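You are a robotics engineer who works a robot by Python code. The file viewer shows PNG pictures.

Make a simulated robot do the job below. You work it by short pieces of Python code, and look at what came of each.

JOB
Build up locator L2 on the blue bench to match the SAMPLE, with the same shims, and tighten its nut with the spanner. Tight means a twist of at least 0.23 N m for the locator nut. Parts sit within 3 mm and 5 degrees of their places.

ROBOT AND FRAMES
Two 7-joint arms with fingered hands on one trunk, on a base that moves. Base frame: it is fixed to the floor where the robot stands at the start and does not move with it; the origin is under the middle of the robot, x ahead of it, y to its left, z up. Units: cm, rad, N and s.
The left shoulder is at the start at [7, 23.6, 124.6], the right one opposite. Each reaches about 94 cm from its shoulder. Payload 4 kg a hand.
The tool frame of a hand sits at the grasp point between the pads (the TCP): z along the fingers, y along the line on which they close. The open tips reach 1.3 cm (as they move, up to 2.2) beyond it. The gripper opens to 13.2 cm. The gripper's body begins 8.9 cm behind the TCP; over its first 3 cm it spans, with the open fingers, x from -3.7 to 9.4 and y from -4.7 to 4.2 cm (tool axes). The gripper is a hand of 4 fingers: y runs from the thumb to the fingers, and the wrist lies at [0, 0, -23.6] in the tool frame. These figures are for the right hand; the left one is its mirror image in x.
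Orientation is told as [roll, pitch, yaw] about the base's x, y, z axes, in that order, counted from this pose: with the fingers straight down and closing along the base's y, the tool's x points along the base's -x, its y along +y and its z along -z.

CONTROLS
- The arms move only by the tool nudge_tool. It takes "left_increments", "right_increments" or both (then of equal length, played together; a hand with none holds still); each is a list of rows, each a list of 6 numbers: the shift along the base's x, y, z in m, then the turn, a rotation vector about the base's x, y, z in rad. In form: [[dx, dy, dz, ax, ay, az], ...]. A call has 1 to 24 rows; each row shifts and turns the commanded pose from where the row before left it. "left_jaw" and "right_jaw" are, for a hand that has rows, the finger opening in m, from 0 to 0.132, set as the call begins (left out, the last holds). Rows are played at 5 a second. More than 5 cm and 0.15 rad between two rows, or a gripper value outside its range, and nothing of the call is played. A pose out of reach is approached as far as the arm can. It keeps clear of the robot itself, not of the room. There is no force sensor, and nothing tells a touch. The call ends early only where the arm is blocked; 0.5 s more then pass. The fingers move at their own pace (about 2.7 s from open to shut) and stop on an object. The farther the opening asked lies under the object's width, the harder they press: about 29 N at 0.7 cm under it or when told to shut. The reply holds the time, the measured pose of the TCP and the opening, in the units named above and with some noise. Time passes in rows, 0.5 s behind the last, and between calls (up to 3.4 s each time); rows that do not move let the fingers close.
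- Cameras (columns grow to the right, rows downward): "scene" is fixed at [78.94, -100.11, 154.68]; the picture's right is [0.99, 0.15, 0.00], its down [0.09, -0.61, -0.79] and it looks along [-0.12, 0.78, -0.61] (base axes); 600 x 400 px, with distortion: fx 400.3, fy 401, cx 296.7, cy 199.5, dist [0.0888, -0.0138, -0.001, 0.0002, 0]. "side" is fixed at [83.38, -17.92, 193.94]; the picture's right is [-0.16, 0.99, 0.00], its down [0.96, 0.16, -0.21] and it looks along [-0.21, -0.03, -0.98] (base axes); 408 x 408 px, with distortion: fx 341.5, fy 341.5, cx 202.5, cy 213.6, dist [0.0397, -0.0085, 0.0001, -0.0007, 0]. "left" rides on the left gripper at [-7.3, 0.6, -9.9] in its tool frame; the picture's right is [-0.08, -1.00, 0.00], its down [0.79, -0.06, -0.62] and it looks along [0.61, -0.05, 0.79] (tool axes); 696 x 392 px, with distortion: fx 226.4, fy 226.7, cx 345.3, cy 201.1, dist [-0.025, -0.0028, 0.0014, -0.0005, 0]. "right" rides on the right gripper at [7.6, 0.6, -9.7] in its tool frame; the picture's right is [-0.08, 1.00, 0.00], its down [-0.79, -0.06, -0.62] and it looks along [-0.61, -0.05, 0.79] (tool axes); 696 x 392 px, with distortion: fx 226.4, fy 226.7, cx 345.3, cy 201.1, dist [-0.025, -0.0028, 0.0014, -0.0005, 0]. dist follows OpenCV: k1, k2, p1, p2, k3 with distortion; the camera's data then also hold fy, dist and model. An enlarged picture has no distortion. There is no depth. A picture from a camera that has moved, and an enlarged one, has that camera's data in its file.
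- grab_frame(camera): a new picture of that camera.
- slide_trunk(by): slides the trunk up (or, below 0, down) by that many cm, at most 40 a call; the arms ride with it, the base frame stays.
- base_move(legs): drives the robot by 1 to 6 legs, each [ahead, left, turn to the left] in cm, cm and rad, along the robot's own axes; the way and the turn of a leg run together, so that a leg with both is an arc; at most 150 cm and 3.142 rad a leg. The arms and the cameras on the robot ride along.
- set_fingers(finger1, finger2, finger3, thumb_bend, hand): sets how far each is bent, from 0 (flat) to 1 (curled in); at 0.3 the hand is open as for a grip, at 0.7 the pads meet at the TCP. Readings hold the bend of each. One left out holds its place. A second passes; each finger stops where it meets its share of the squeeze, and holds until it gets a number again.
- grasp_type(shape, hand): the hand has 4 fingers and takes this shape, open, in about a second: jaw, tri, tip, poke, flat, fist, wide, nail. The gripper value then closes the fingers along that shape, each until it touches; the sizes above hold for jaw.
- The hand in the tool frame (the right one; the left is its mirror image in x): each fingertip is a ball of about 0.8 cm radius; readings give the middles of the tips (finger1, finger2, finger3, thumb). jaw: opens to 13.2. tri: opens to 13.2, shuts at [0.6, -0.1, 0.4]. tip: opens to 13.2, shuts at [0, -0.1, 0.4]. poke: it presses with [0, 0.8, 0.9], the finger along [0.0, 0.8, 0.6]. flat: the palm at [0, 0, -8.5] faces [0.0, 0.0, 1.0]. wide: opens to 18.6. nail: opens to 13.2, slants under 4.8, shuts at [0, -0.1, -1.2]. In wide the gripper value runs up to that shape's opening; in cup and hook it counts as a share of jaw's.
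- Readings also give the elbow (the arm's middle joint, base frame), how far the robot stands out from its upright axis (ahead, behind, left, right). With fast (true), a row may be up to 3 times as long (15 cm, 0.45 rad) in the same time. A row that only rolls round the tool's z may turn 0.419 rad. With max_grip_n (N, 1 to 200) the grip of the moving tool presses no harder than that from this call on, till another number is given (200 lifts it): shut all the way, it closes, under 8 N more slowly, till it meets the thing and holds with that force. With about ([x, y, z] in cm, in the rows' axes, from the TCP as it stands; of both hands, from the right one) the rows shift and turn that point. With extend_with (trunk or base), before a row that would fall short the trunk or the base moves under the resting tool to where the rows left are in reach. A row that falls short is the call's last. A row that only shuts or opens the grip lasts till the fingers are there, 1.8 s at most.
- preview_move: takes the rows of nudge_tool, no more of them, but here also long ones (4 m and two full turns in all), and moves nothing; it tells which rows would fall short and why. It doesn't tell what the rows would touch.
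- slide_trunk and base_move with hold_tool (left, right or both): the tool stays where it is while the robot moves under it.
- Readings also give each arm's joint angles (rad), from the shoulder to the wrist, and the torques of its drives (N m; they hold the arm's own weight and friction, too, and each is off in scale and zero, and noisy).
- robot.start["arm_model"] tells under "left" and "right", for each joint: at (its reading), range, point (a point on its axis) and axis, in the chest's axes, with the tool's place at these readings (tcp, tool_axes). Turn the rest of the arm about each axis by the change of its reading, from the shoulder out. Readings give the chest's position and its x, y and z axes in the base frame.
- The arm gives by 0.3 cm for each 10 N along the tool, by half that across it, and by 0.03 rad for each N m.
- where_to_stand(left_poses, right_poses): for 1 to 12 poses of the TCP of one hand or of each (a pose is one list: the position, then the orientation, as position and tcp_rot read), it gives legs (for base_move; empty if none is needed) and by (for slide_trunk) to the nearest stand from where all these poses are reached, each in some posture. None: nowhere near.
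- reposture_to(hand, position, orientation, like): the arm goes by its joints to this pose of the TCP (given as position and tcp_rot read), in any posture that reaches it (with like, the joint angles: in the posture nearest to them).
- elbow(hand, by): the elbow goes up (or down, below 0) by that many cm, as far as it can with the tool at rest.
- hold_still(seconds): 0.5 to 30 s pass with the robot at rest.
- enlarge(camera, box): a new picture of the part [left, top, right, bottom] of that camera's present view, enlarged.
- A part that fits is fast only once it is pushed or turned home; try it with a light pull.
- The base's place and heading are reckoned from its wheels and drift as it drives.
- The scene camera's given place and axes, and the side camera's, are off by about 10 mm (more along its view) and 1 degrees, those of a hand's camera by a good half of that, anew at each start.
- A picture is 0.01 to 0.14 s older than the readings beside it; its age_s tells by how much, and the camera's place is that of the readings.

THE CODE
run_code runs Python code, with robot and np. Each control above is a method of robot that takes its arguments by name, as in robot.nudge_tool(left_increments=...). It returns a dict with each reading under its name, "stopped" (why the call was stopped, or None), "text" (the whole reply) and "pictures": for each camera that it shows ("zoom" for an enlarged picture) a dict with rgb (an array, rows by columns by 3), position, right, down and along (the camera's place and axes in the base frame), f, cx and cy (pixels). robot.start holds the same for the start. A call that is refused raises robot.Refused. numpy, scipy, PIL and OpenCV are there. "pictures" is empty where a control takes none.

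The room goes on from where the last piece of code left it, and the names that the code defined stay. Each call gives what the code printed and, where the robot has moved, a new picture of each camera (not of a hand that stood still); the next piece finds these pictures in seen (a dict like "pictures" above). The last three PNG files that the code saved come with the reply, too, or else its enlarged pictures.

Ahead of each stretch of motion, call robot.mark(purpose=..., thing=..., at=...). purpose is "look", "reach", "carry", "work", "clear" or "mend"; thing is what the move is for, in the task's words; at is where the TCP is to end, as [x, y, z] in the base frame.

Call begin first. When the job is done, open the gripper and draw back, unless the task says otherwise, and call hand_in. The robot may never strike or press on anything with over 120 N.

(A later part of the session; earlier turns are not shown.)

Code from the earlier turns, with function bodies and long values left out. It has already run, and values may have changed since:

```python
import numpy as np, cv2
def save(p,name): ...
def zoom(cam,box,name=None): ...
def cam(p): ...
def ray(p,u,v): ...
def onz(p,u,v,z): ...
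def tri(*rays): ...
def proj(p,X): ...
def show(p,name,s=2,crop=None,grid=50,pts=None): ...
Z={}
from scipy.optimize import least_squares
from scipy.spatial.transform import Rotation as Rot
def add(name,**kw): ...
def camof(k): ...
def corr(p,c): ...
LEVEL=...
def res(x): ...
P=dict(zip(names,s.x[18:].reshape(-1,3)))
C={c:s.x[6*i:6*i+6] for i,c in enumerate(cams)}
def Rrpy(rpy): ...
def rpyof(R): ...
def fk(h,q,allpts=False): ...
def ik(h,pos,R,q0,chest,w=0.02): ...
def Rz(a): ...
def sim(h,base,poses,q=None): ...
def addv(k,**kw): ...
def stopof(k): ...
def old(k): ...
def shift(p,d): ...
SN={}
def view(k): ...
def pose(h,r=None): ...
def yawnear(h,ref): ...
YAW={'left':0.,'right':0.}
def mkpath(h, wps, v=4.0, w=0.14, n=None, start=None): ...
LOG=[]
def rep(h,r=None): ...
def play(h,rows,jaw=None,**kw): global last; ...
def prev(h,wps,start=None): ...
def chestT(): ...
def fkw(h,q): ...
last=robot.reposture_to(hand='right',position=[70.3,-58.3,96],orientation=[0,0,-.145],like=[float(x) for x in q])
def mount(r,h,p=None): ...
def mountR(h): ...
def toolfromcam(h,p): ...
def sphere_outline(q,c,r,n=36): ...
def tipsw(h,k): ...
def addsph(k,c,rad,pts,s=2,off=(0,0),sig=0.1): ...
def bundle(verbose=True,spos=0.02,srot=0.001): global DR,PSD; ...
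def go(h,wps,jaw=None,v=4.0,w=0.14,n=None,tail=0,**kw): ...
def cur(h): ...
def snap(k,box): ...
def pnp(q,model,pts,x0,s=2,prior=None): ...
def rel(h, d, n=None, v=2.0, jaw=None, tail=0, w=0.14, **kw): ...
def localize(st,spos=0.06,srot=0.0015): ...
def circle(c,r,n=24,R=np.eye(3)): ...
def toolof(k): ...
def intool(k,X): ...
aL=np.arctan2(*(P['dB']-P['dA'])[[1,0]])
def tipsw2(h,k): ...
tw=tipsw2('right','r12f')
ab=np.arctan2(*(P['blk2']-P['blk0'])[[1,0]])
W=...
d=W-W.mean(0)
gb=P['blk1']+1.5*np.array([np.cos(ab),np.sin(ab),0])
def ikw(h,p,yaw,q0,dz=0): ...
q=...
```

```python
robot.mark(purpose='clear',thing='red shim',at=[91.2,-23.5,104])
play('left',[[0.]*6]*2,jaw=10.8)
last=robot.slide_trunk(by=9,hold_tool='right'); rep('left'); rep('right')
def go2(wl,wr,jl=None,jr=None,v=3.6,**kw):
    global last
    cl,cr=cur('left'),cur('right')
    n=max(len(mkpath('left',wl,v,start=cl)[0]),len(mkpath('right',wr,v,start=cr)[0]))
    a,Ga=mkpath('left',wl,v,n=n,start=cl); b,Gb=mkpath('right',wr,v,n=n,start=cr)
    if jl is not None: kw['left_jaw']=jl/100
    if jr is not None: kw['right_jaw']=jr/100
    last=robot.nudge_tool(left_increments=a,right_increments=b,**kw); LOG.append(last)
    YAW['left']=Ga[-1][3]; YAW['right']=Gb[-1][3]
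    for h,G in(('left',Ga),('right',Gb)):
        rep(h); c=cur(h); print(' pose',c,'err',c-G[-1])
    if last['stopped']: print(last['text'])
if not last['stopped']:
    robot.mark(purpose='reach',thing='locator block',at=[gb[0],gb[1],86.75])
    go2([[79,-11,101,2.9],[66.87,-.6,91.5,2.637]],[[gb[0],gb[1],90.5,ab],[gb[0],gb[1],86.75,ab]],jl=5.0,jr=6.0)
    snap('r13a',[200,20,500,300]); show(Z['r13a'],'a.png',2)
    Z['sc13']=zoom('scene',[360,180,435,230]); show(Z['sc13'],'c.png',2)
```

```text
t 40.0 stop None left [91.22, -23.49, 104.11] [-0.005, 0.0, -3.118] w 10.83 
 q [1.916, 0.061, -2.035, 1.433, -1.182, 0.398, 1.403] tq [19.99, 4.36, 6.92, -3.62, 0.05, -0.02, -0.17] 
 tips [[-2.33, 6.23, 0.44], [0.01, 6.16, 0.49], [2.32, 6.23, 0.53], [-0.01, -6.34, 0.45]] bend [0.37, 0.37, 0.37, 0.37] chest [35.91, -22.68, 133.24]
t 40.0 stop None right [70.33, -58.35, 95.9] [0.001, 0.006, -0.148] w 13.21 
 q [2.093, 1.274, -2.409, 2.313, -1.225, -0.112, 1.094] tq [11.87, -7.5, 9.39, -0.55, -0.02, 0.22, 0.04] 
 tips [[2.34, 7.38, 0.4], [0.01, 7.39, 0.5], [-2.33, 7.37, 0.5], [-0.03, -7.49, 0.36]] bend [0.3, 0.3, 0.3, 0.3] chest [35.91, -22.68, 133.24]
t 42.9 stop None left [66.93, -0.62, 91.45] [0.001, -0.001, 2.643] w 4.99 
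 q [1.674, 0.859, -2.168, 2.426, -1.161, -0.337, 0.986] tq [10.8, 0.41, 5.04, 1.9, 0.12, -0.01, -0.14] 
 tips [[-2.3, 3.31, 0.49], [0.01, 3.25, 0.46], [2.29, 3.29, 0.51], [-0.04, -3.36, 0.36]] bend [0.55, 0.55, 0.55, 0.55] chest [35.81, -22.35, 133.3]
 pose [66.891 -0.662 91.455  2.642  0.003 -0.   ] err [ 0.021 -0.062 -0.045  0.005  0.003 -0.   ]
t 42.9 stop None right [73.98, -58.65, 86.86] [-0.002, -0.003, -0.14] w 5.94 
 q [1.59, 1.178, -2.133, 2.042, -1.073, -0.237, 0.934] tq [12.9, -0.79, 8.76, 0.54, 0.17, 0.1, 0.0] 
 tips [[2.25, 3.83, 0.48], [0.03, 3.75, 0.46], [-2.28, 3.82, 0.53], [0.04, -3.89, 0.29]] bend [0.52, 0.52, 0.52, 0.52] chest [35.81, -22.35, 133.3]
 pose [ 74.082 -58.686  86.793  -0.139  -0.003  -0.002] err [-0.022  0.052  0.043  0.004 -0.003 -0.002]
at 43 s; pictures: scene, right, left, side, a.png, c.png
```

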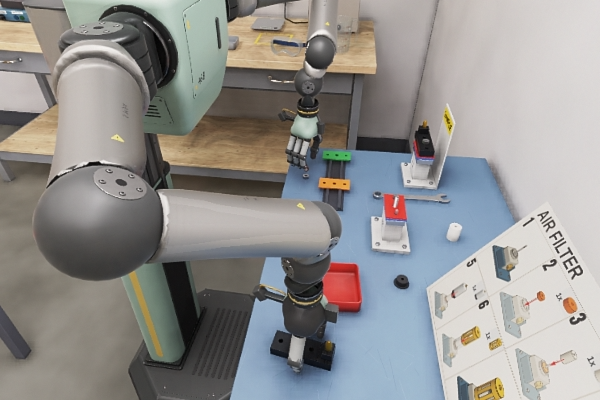

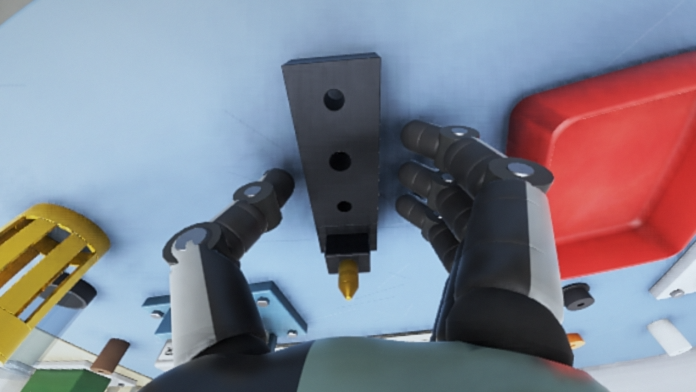

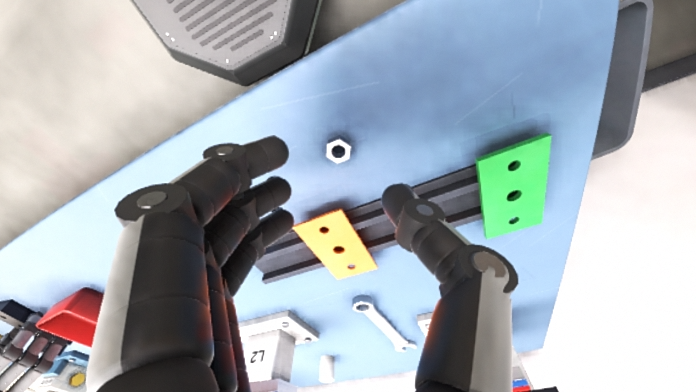

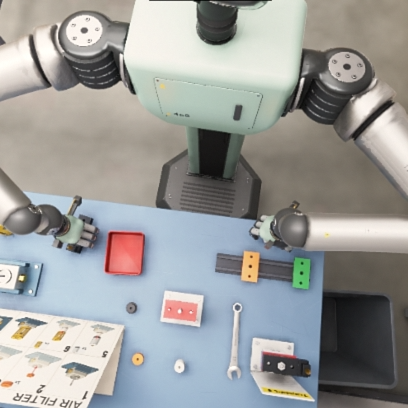

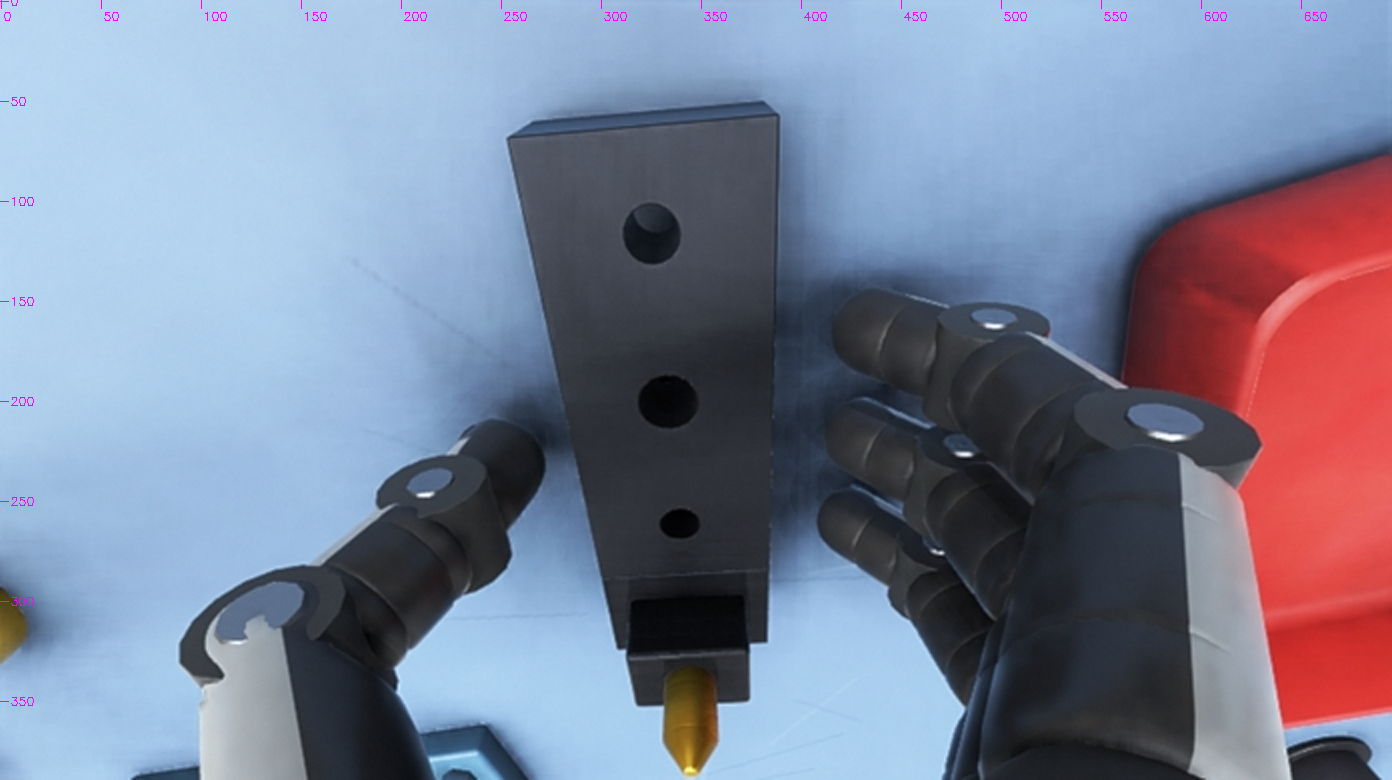

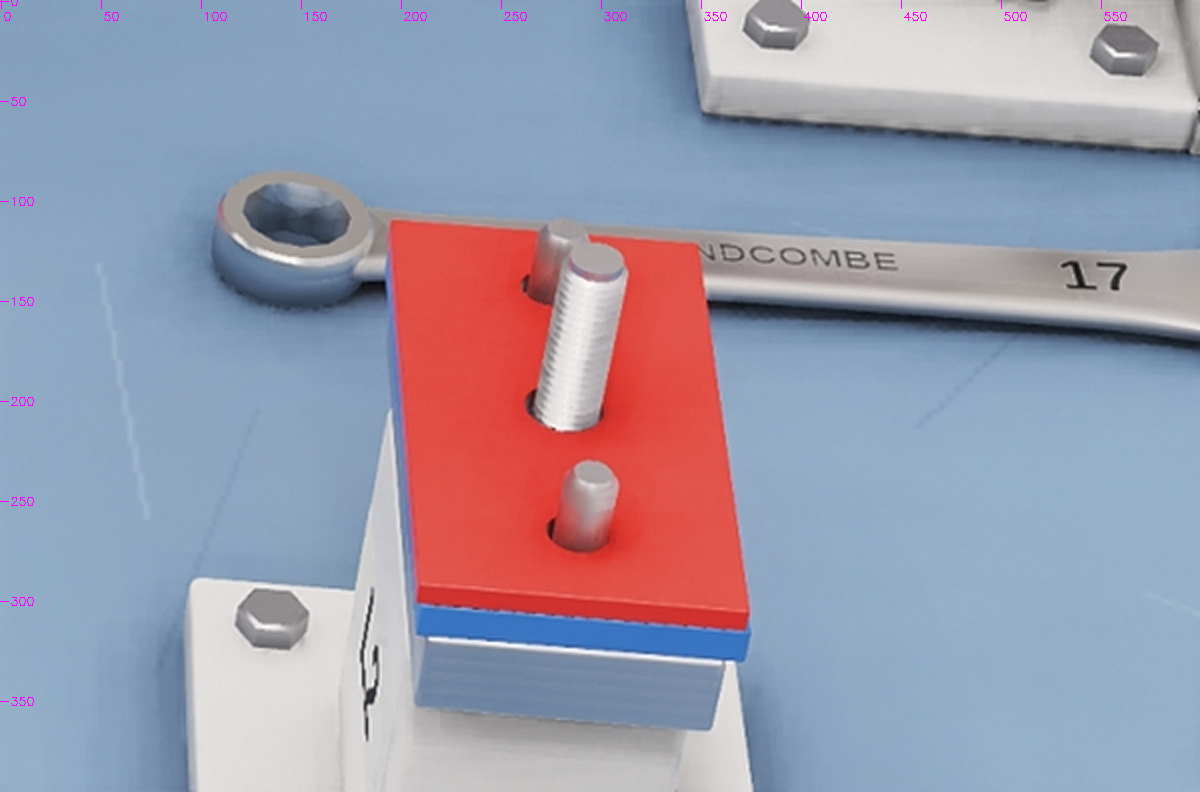

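```python
addv('r13a',blk0=(652,233),blk1=(668,401),blk2=(680,523),blkc00=(508,138),blkc01=(779,114),blkb00=(535,121),blkb01=(764,101),pin=(690,771),blks0=(604,578),blks1=(769,570),blkf0=(618,648),blkf1=(767,642))
addv('r2a',blks0=(582,558),blks1=(769,545),blkf0=(594,654),blkf1=(772,643))
addv('sc_bl',blks0=(737,522),blks1=(797,303),blkf0=(906,569)); addv('si_bl',blks0=(279,508),blks1=(421,551))
addv('l2c',blks1=(678,430),blks0=(643,491),blkf1=(797,439))
LEVEL[7]+=['blks0','blks1','blkf0','blkf1']
snap('l13a',[280,110,400,190]); snap('l13b',[270,120,570,360])
play('right',[[0.]*6]*4,jaw=2.5,max_grip_n=30); rep('right'); print(cur('right'))
snap('r14a',[200,20,500,300]); show(Z['r14a'],'a.png',2); show(Z['l13a'],'b.png',2); show(Z['l13b'],'c.png',2)
```

```text
t 44.7 stop None right [74.04, -58.61, 86.61] [0.0, -0.001, -0.142] w 3.61 
 q [1.59, 1.18, -2.135, 2.042, -1.07, -0.237, 0.93] tq [14.21, -0.78, 10.09, 1.33, 0.7, 0.42, -0.08] 
 tips [[2.36, 2.48, 0.54], [0.02, 2.5, 0.51], [-2.29, 2.52, 0.48], [-0.01, -2.7, 0.3]] bend [0.6, 0.6, 0.6, 0.59] chest [35.81, -22.39, 133.3]
[ 74.056 -58.685  86.649  -0.141  -0.001  -0.001]
at 45 s; pictures: scene, right, side, a.png, b.png, c.png
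```

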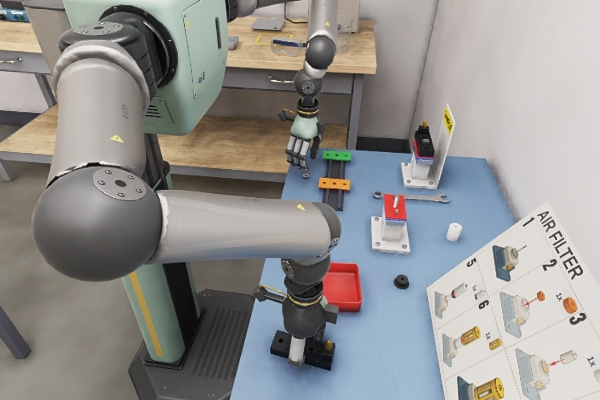

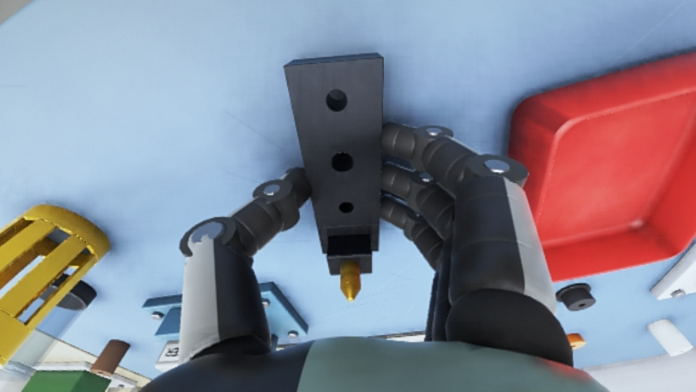

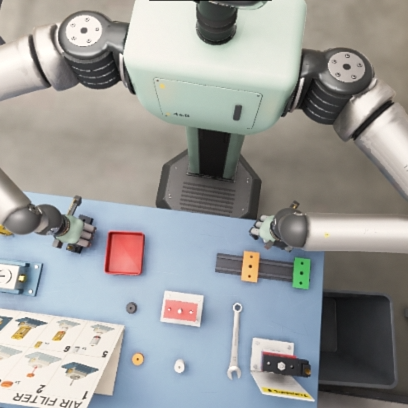

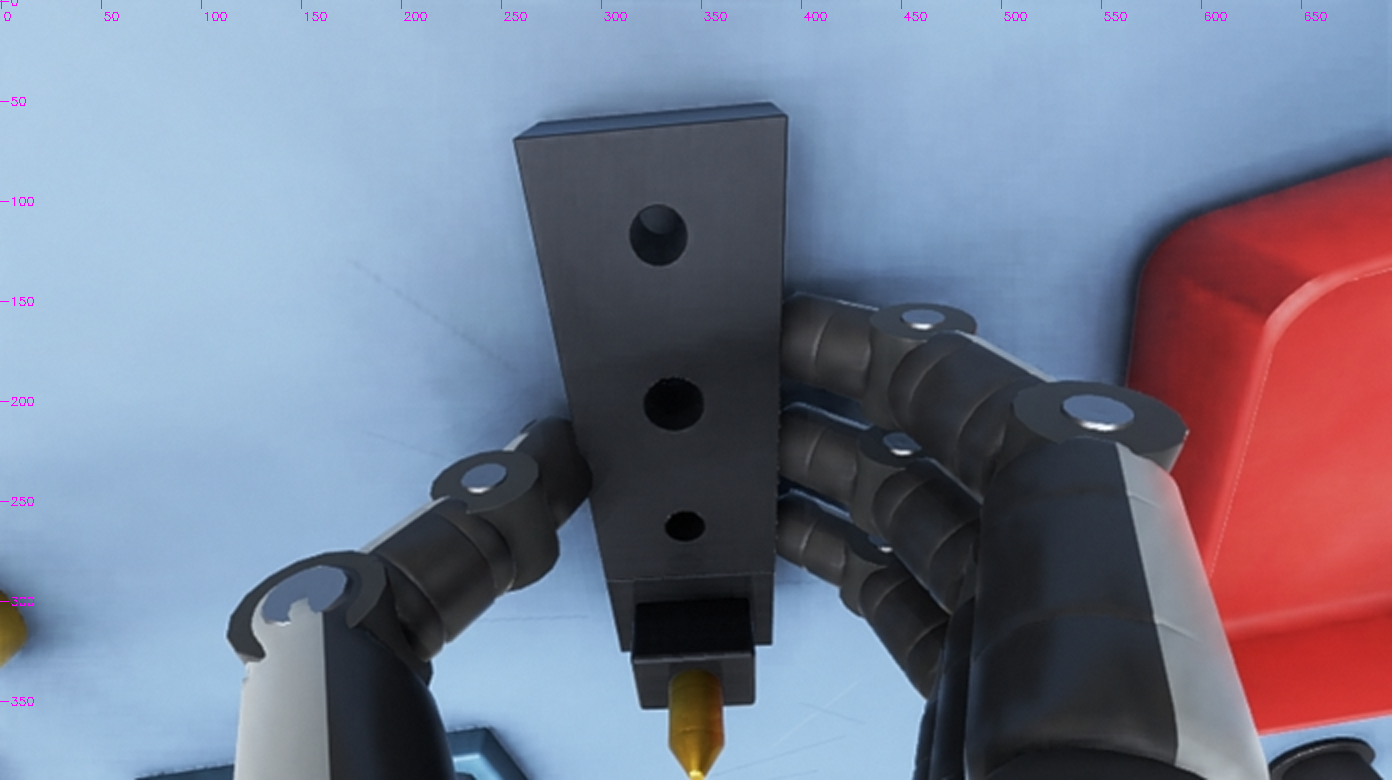

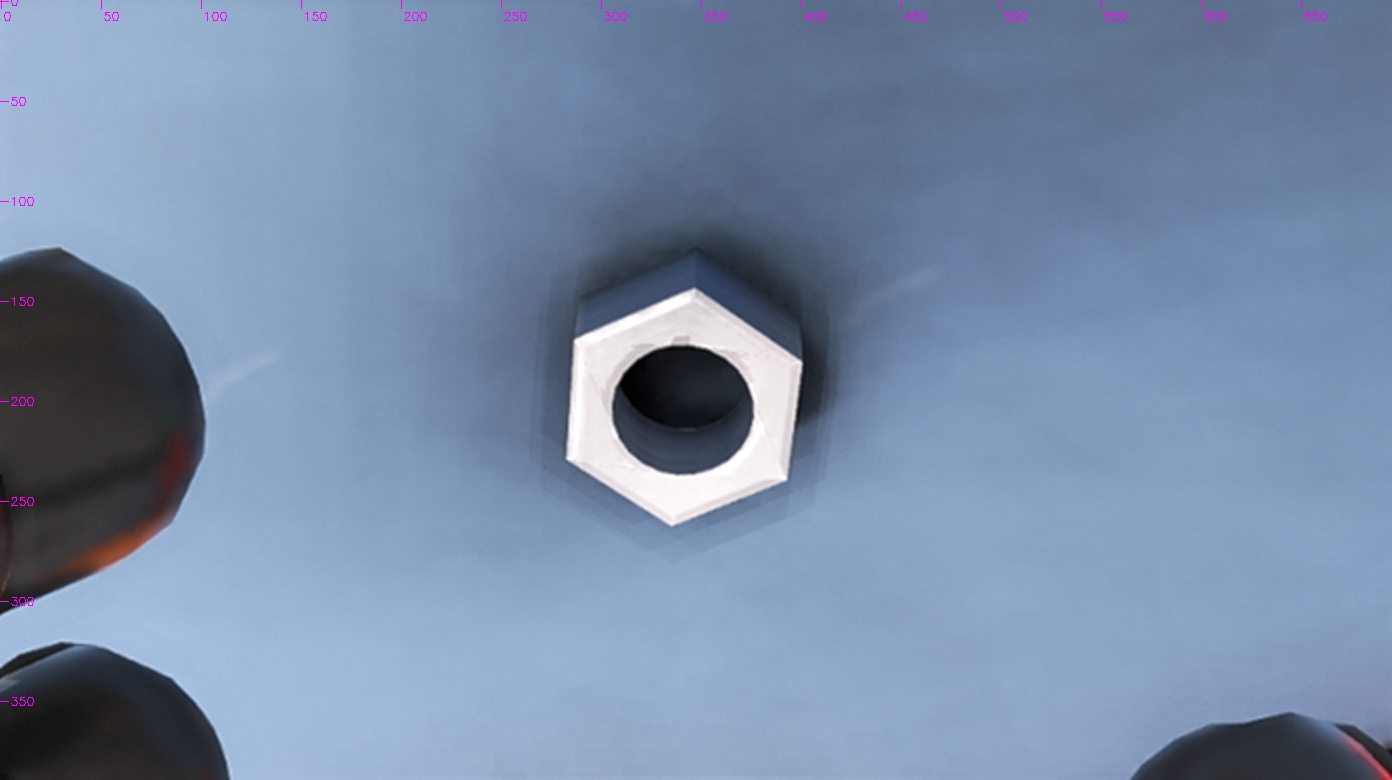

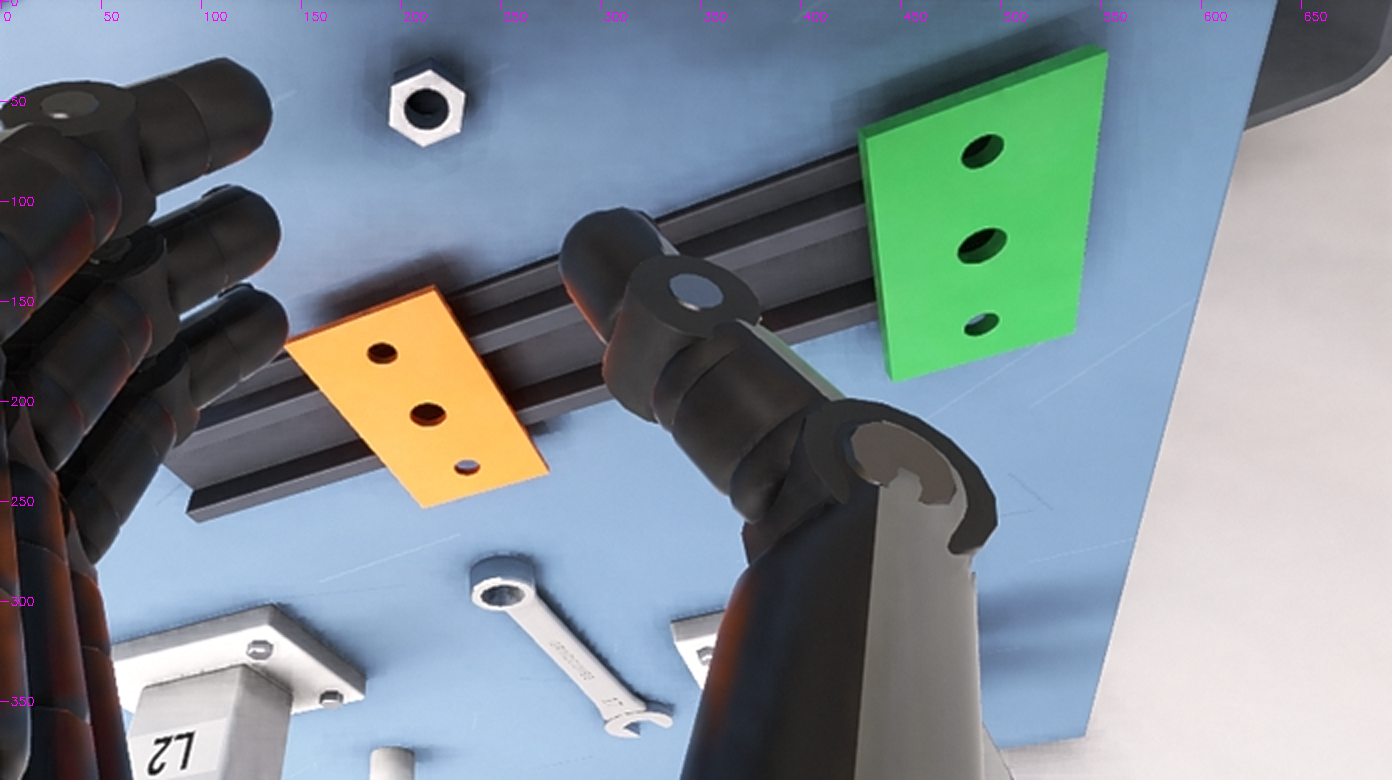

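```python
addv('l13a',nut=(683,409)); addv('l13b',yel0=(382,353),yel1=(428,414),yel2=(467,467),grn0=(982,151),grn1=(982,245),grn2=(981,324),ring=(504,594),b01=(260,654))
bundle(False,spos=0.05,srot=0.0012)
L2c=(P['dA']+P['dB']+P['stud'])/3; aL=np.arctan2(*(P['dB']-P['dA'])[[1,0]])
ab=np.arctan2(*(P['blk2']-P['blk0'])[[1,0]])
BM={n:Rz(-ab)@(P[n]-P['blk1']) for n in P if n.startswith('blk') or n=='pin'}; print(BM); print(L2c,aL,C['right'],C['left'],P['nut'])
off=intool('r13a',P['blk1']); print('hole in tool',off)
tx,ty=L2c[:2]-(Rrpy([0,0,aL])@[off[0],-0.1,0])[:2]; print(tx,ty)
robot.mark(purpose='carry',thing='locator block',at=[tx,ty,96.6])
c=cur('right')
go('right',[[c[0],c[1],91,c[3]],[81,-45,100.5,.55],[tx-.3,ty-.8,102.6,aL-.02],[tx,ty,101.6,aL],[tx,ty,100.4,aL]],v=3.5)
snap('r15a',[200,0,500,300]); show(Z['r15a'],'a.png',2)
snap('r15b',[235,0,455,130]); show(Z['r15b'],'b.png',2)
Z['sc15']=zoom('scene',[350,170,450,240]); show(Z['sc15'],'c.png',2)
```

```text
{'blk0': array([-2.996, -0.   ,  0.002]), 'blk1': array([0., 0., 0.]), 'blk2': array([ 2.999, -0.   ,  0.002]), 'blkb00': array([-4.464, -1.968, -1.947]), 'blkb01': array([-4.475,  1.971, -1.944]), 'blkc00': array([-4.46 , -1.966, -0.002]), 'blkc01': array([-4.471,  1.98 , -0.002]), 'pin': array([ 6.186, -0.007,  3.985]), 'blkf0': array([ 7.158, -1.942, -0.003]), 'blkf1': array([ 7.149,  1.981, -0.004]), 'blks0': array([ 4.529, -1.924, -0.004]), 'blks1': array([ 4.506,  1.969, -0.002])}
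[ 91.347 -23.298  96.695] 1.598976236982696 [ 0.108  1.097 -0.327  0.005  0.002 -0.002] [ 0.287 -0.313  0.197 -0.002  0.016 -0.001] [66.845 -0.583 85.765]
hole in tool [ 1.496 -0.082 -0.176]
91.20535803450709 -21.80529131024373
t 49.3 stop None right [91.25, -21.67, 100.59] [-0.005, 0.0, 1.6] w 3.6 
 q [1.82, 0.052, -2.011, 1.403, -1.183, 0.307, -0.253] tq [26.71, 3.1, 12.24, -4.53, 0.22, 0.06, -0.03] 
 tips [[2.36, 2.48, 0.54], [0.02, 2.5, 0.51], [-2.29, 2.52, 0.48], [-0.01, -2.7, 0.3]] bend [0.6, 0.6, 0.6, 0.59] chest [36.05, -22.24, 133.55]
 cam pose [ 91.22  -21.678 100.544   1.601  -0.004  -0.001] err [ 0.015  0.127  0.144  0.002 -0.004 -0.001]
at 49 s; pictures: scene, right, side, a.png, b.png, c.png
```

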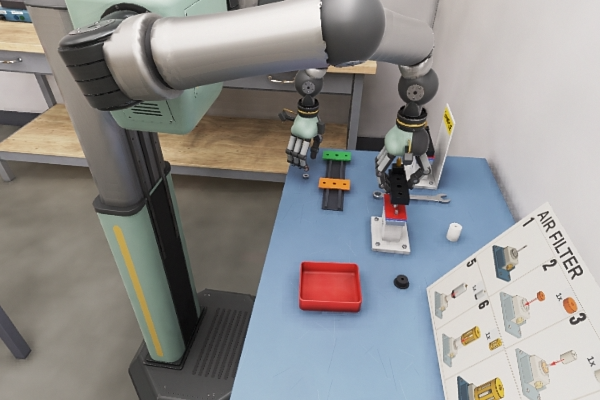

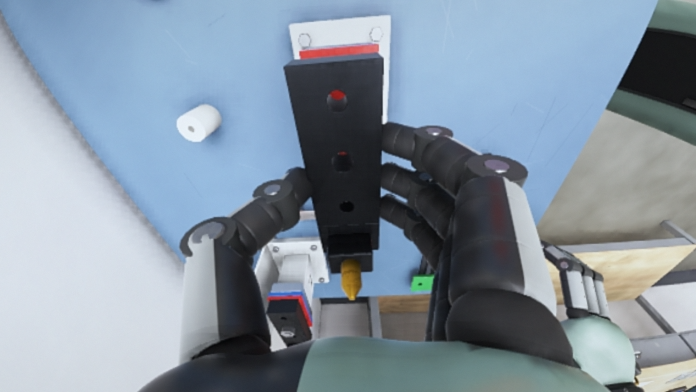

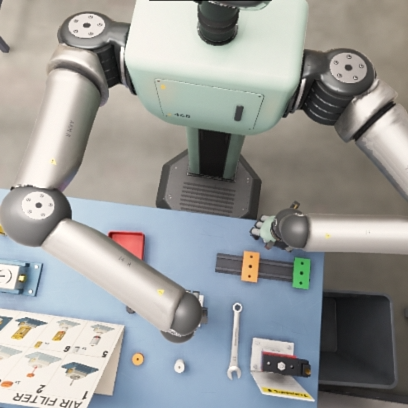

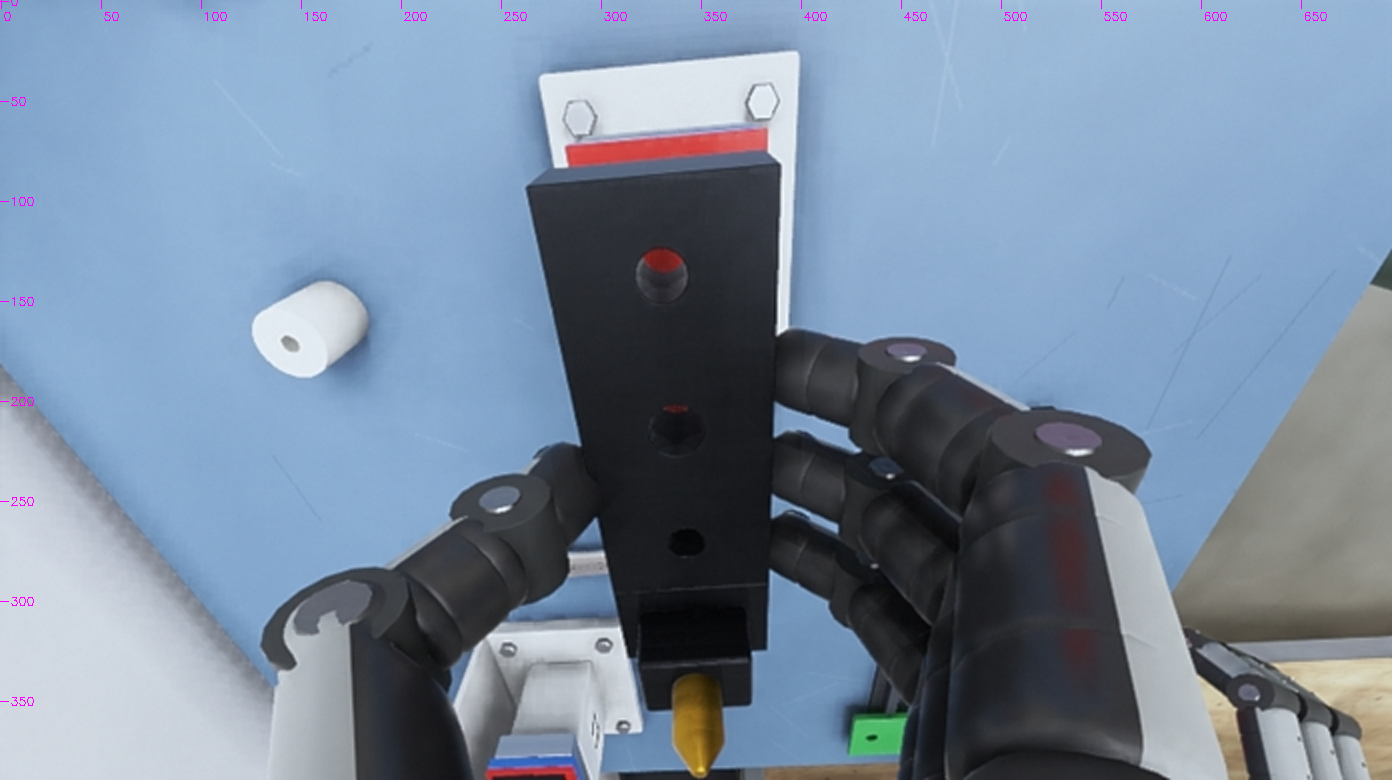

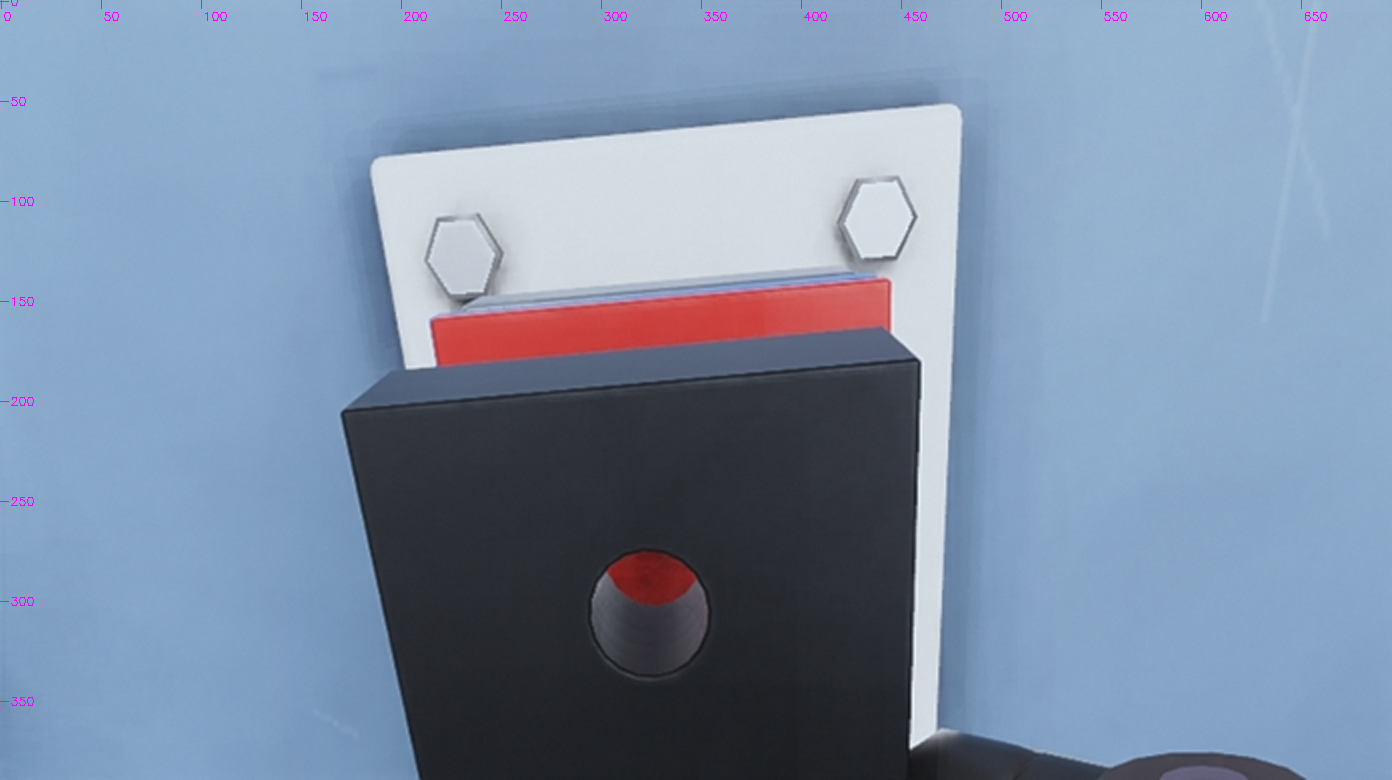

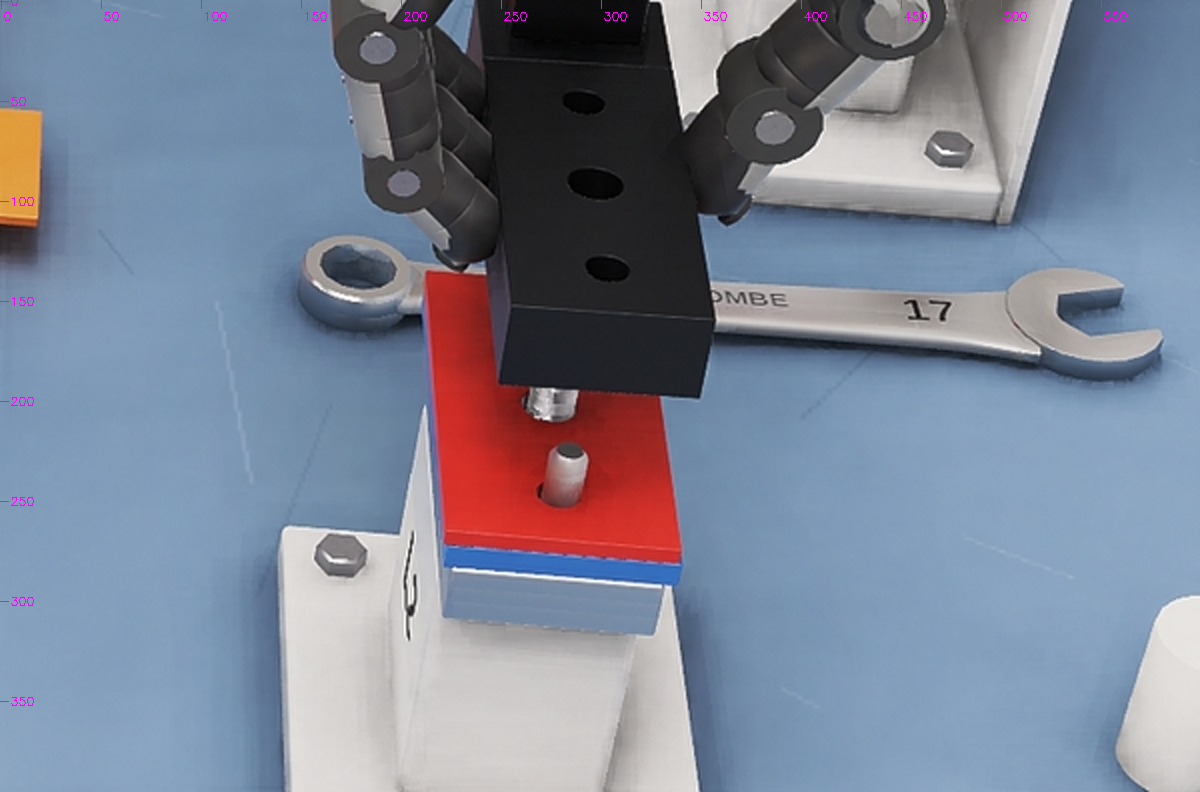

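```python
addv('r15b',b10=(461,257),b00=(879,218)); addv('r15a',Sb10=(509,650),Sb00=(604,646),Sb01=(624,727),grn2=(872,737)); addv('sc15',dA=(570,451))
bundle(False,spos=0.05,srot=0.0012); print(C['right'],SN['r15'])
L2c=(P['dA']+P['dB']+P['stud'])/3; aL=np.arctan2(*(P['dB']-P['dA'])[[1,0]])
def pnpm(model,obs,x0,sig={},prior=None):
    def f(x):
        R=Rot.from_euler('xyz',x[3:]).as_matrix(); r=[]
        for k,pts in obs.items():
            M=np.array([model[n] for n in pts]); uv=(np.array(list(pts.values()),float)+.5)/2-.5
            r.append(((proj(V[k],M@R.T+x[:3])-uv)/sig.get(k,.7)).ravel())
        if prior is not None: r.append((x-x0)/prior)
        return np.concatenate(r)
    V={k:view(k) for k in obs}; x0=np.array(x0,float)
    sol=least_squares(f,x0); sd=np.sqrt(np.diag(np.linalg.pinv(sol.jac.T@sol.jac)))
    print(' pnp',sol.x,'sd',sd,'maxres',np.abs(sol.fun).max()); return sol.x
oR={'r15b':dict(blk0=(650,614),blkc00=(342,412),blkc01=(920,359),blkb00=(392,371),blkb01=(881,327)),'r15a':dict(blk1=(677,430),blk2=(686,543),pin=(701,773),blkf1=(767,649),blks0=(617,594),blks1=(768,583))}
oS={'sc15':dict(blk0=(607,268),blk1=(595,184),blk2=(583,102),blkc01=(510,307),blkc00=(715,318),blkb01=(499,384),blkb00=(701,398))}
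for o in (oR,oS,{**oR,**oS}):
    xb=pnpm(BM,o,[91.3,-23.3,100.7,0,0,1.6])
    Rb=Rot.from_euler('xyz',xb[3:]).as_matrix(); bot=xb[:3]+Rb@[0,0,-1.95]
    print('bottom',bot,'corr',L2c[:2]-bot[:2],aL-xb[5],'up',Rb[:,2])
print(L2c,aL)
```

```text
[ 0.077  1.092 -0.336  0.004  0.002 -0.002] [-0.044  0.007  0.007 -0.    -0.001 -0.   ]
 pnp [ 91.306 -23.135 100.8    -0.021   0.018   1.599] sd [0.006 0.005 0.017 0.004 0.003 0.002] maxres 1.098369674502026
bottom [ 91.347 -23.169  98.851] corr [-0.003 -0.137] 0.0005134364228629451 up [-0.021  0.017  1.   ]
 pnp [ 91.281 -23.724 101.109  -0.023   0.022   1.598] sd [0.068 0.409 0.291 0.008 0.007 0.004] maxres 0.7688142423415911
bottom [ 91.328 -23.766  99.16 ] corr [0.016 0.46 ] 0.0009256281805949396 up [-0.024  0.022  0.999]
 pnp [ 91.319 -23.132 100.741  -0.021   0.013   1.599] sd [0.006 0.004 0.011 0.004 0.002 0.001] maxres 3.0997211188486062
bottom [ 91.362 -23.157  98.791] corr [-0.017 -0.149] 0.0006311564944139203 up [-0.022  0.013  1.   ]
[ 91.344 -23.306  96.701] 1.5992178859367336
at 49 s; pictures: none, as the robot has not moved
```

```python
play('right',[[-0.0001,-0.0009,-0.003,0.009,0.013,0],[0,-0.0005,-0.0035,0.006,0.008,0]],about=[0.13,-1.48,-1.72]); rep('right'); print(cur('right'))
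snap('r16a',[200,0,500,300]); show(Z['r16a'],'a.png',2)
snap('r16b',[235,0,455,130]); show(Z['r16b'],'b.png',2)
Z['sc16']=zoom('scene',[350,170,450,240]); show(Z['sc16'],'c.png',2)
```

```text
t 50.1 stop None right [91.26, -21.85, 99.98] [0.022, -0.024, 1.598] w 3.6 
 q [1.803, 0.065, -2.012, 1.388, -1.171, 0.326, -0.274] tq [27.58, 2.54, 12.94, -4.79, 0.22, 0.2, 0.01] 
 tips [[2.36, 2.48, 0.54], [0.02, 2.5, 0.51], [-2.29, 2.52, 0.48], [-0.01, -2.7, 0.3]] bend [0.6, 0.6, 0.6, 0.59] chest [36.06, -22.23, 133.55]
[ 91.227 -21.885  99.877   1.598   0.022  -0.023]
at 50 s; pictures: scene, right, side, a.png, b.png, c.png
```

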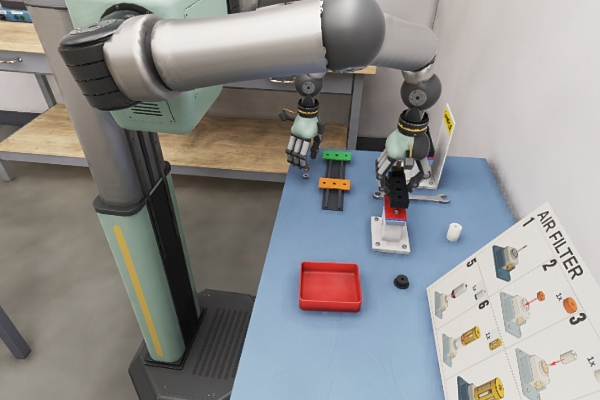

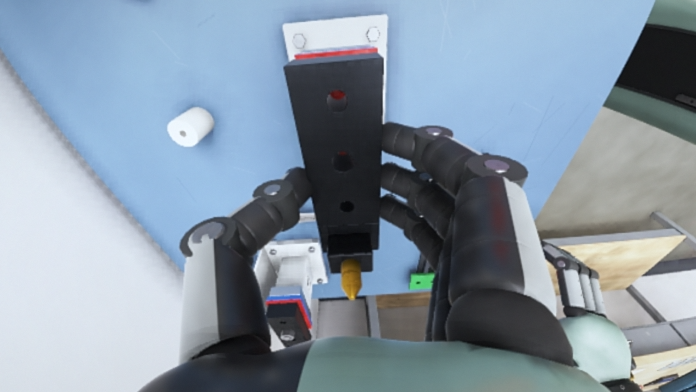

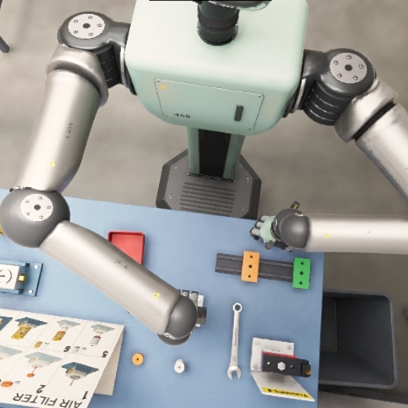

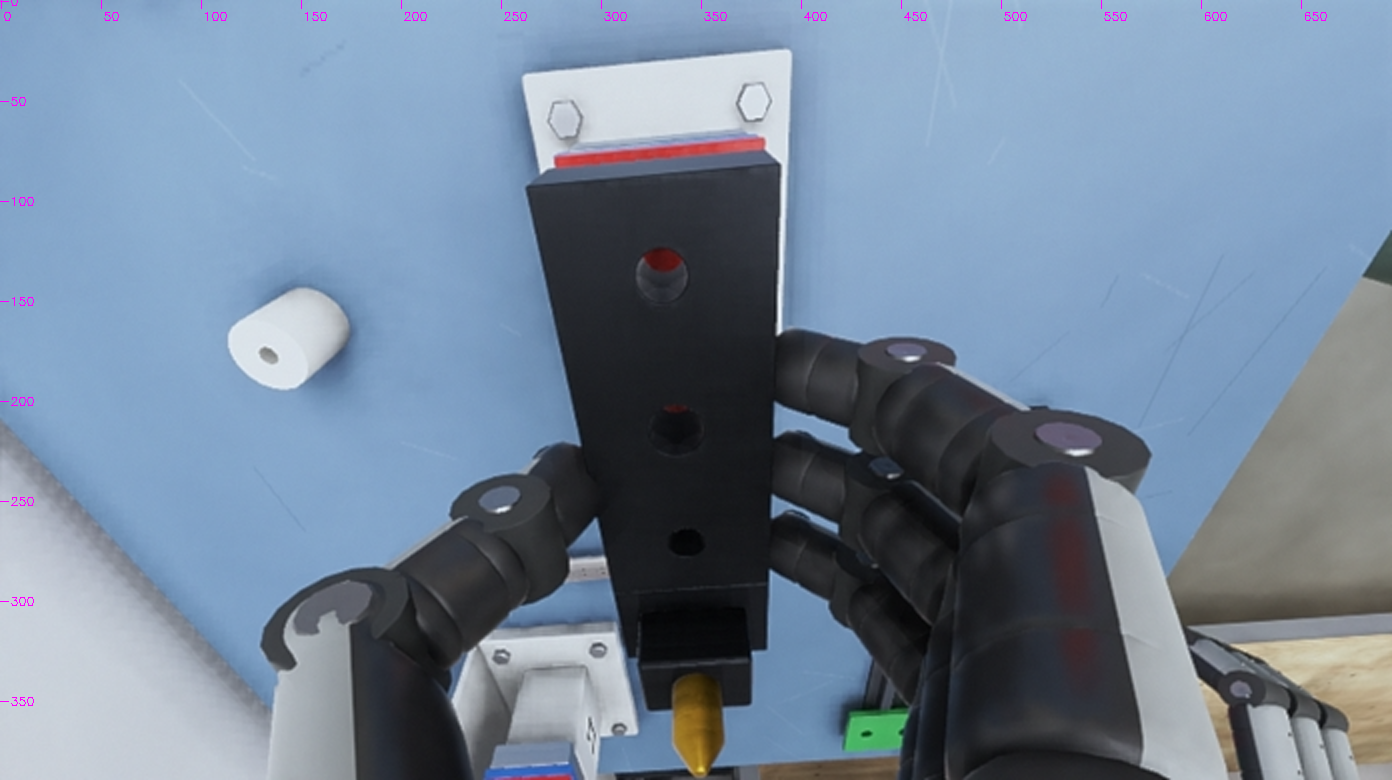

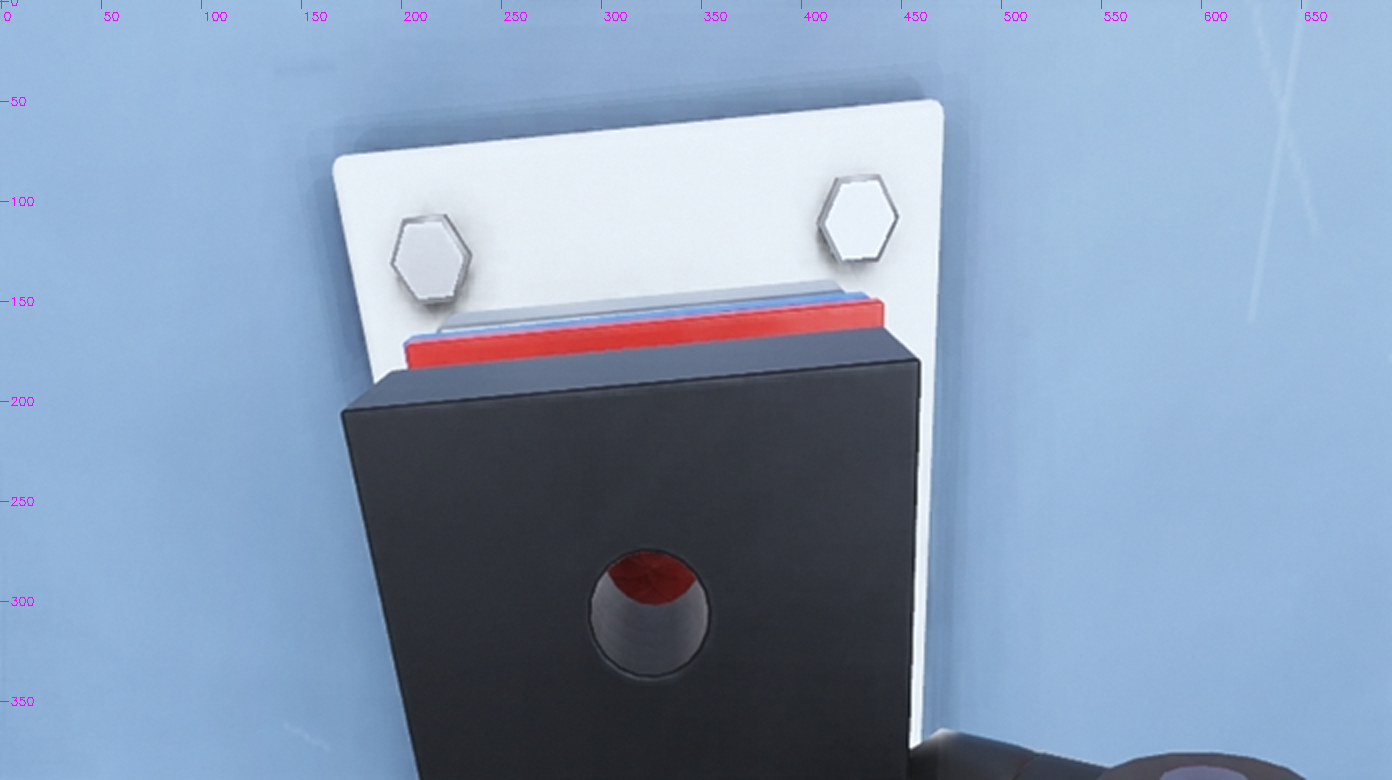

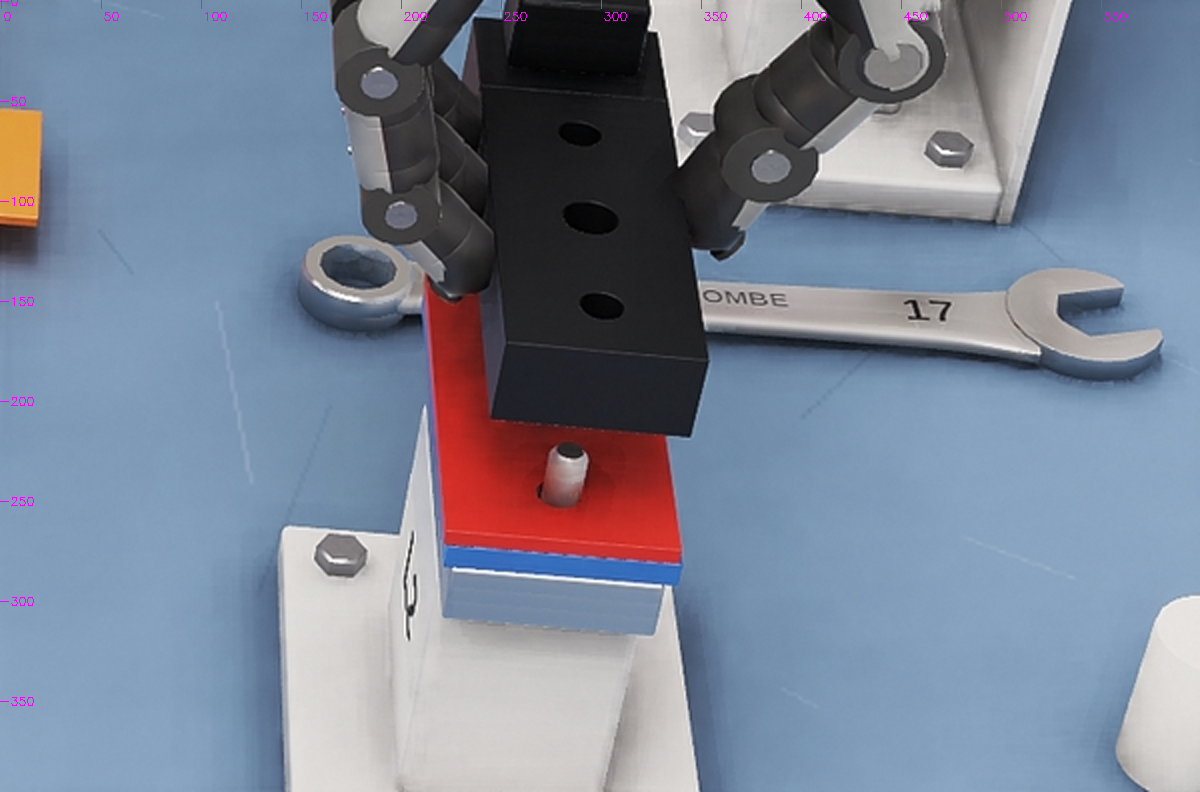

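```python
addv('r16b',b10=(428,260),b00=(860,219)); addv('r16a',Sb10=(502,657),Sb00=(599,651),Sb01=(620,730),grn2=(867,733))
localize('r16')
oR={'r16b':oR['r15b'],'r16a':oR['r15a']}
oS={'sc16':dict(blk0=(601,306),blk1=(590,218),blk2=(579,133),blkc01=(505,344),blkc00=(708,360),blkb01=(491,418),blkb00=(691,436))}
for o in (oR,oS,{**oR,**oS}):
    xb=pnpm(BM,o,[91.3,-23.3,100.1,0,0,1.6])
    Rb=Rot.from_euler('xyz',xb[3:]).as_matrix(); bot=xb[:3]+Rb@[0,0,-1.95]
    print('bottom',bot,'corr',L2c[:2]-bot[:2],aL-xb[5],'up',Rb[:,2])
```

```text
loc r16 [-0.043 -0.027 -0.006  0.    -0.    -0.   ] res [ 0.391 -0.266 -0.711  0.009  0.09   0.232 -0.009  0.035 -0.054  0.062  0.159  0.007]
 pnp [ 91.311 -23.388 100.085   0.005  -0.003   1.597] sd [0.006 0.005 0.017 0.004 0.003 0.002] maxres 1.0983696729175563
bottom [ 91.302 -23.383  98.135] corr [0.042 0.077] 0.002371511824286854 up [ 0.005 -0.003  1.   ]
 pnp [ 91.333 -23.646 100.189   0.005  -0.004   1.598] sd [0.068 0.409 0.296 0.008 0.007 0.004] maxres 0.9365232602195307
bottom [ 91.323 -23.639  98.24 ] corr [0.021 0.333] 0.0009279087989433332 up [ 0.005 -0.004  1.   ]
 pnp [ 91.322 -23.386 100.041   0.005  -0.007   1.597] sd [0.006 0.005 0.012 0.004 0.002 0.001] maxres 2.7516665975673504
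bottom [ 91.313 -23.373  98.091] corr [0.032 0.067] 0.0024557882516604845 up [ 0.005 -0.007  1.   ]
at 50 s; pictures: none, as the robot has not moved
```

```python
rows=[[0.00035,0.0007,-0.001,-0.003,-0.003,0.002],[0,0,-0.003,0,0,0]]+[[0,0,-0.005,0,0,0]]*5+[[0,0,-0.002,0,0,0],[0,0,-0.001,0,0,0]]
play('right',rows); rep('right'); print(cur('right'))
snap('r17a',[200,0,500,300]); show(Z['r17a'],'a.png',2)
Z['sc17']=zoom('scene',[350,170,450,240]); show(Z['sc17'],'c.png',2)
```

```text
t 52.2 stop None right [91.19, -21.89, 96.78] [0.02, -0.024, 1.599] w 3.53 
 q [1.761, 0.047, -2.056, 1.365, -1.119, 0.3, -0.272] tq [25.84, 1.79, 11.15, -3.42, 0.22, 0.19, 0.02] 
 tips [[2.36, 2.48, 0.54], [0.02, 2.5, 0.51], [-2.29, 2.52, 0.48], [-0.01, -2.7, 0.3]] bend [0.6, 0.6, 0.6, 0.59] chest [36.01, -22.23, 133.51]
[ 91.19  -21.862  96.845   1.599   0.019  -0.023]
at 52 s; pictures: scene, right, side, a.png, c.png
```

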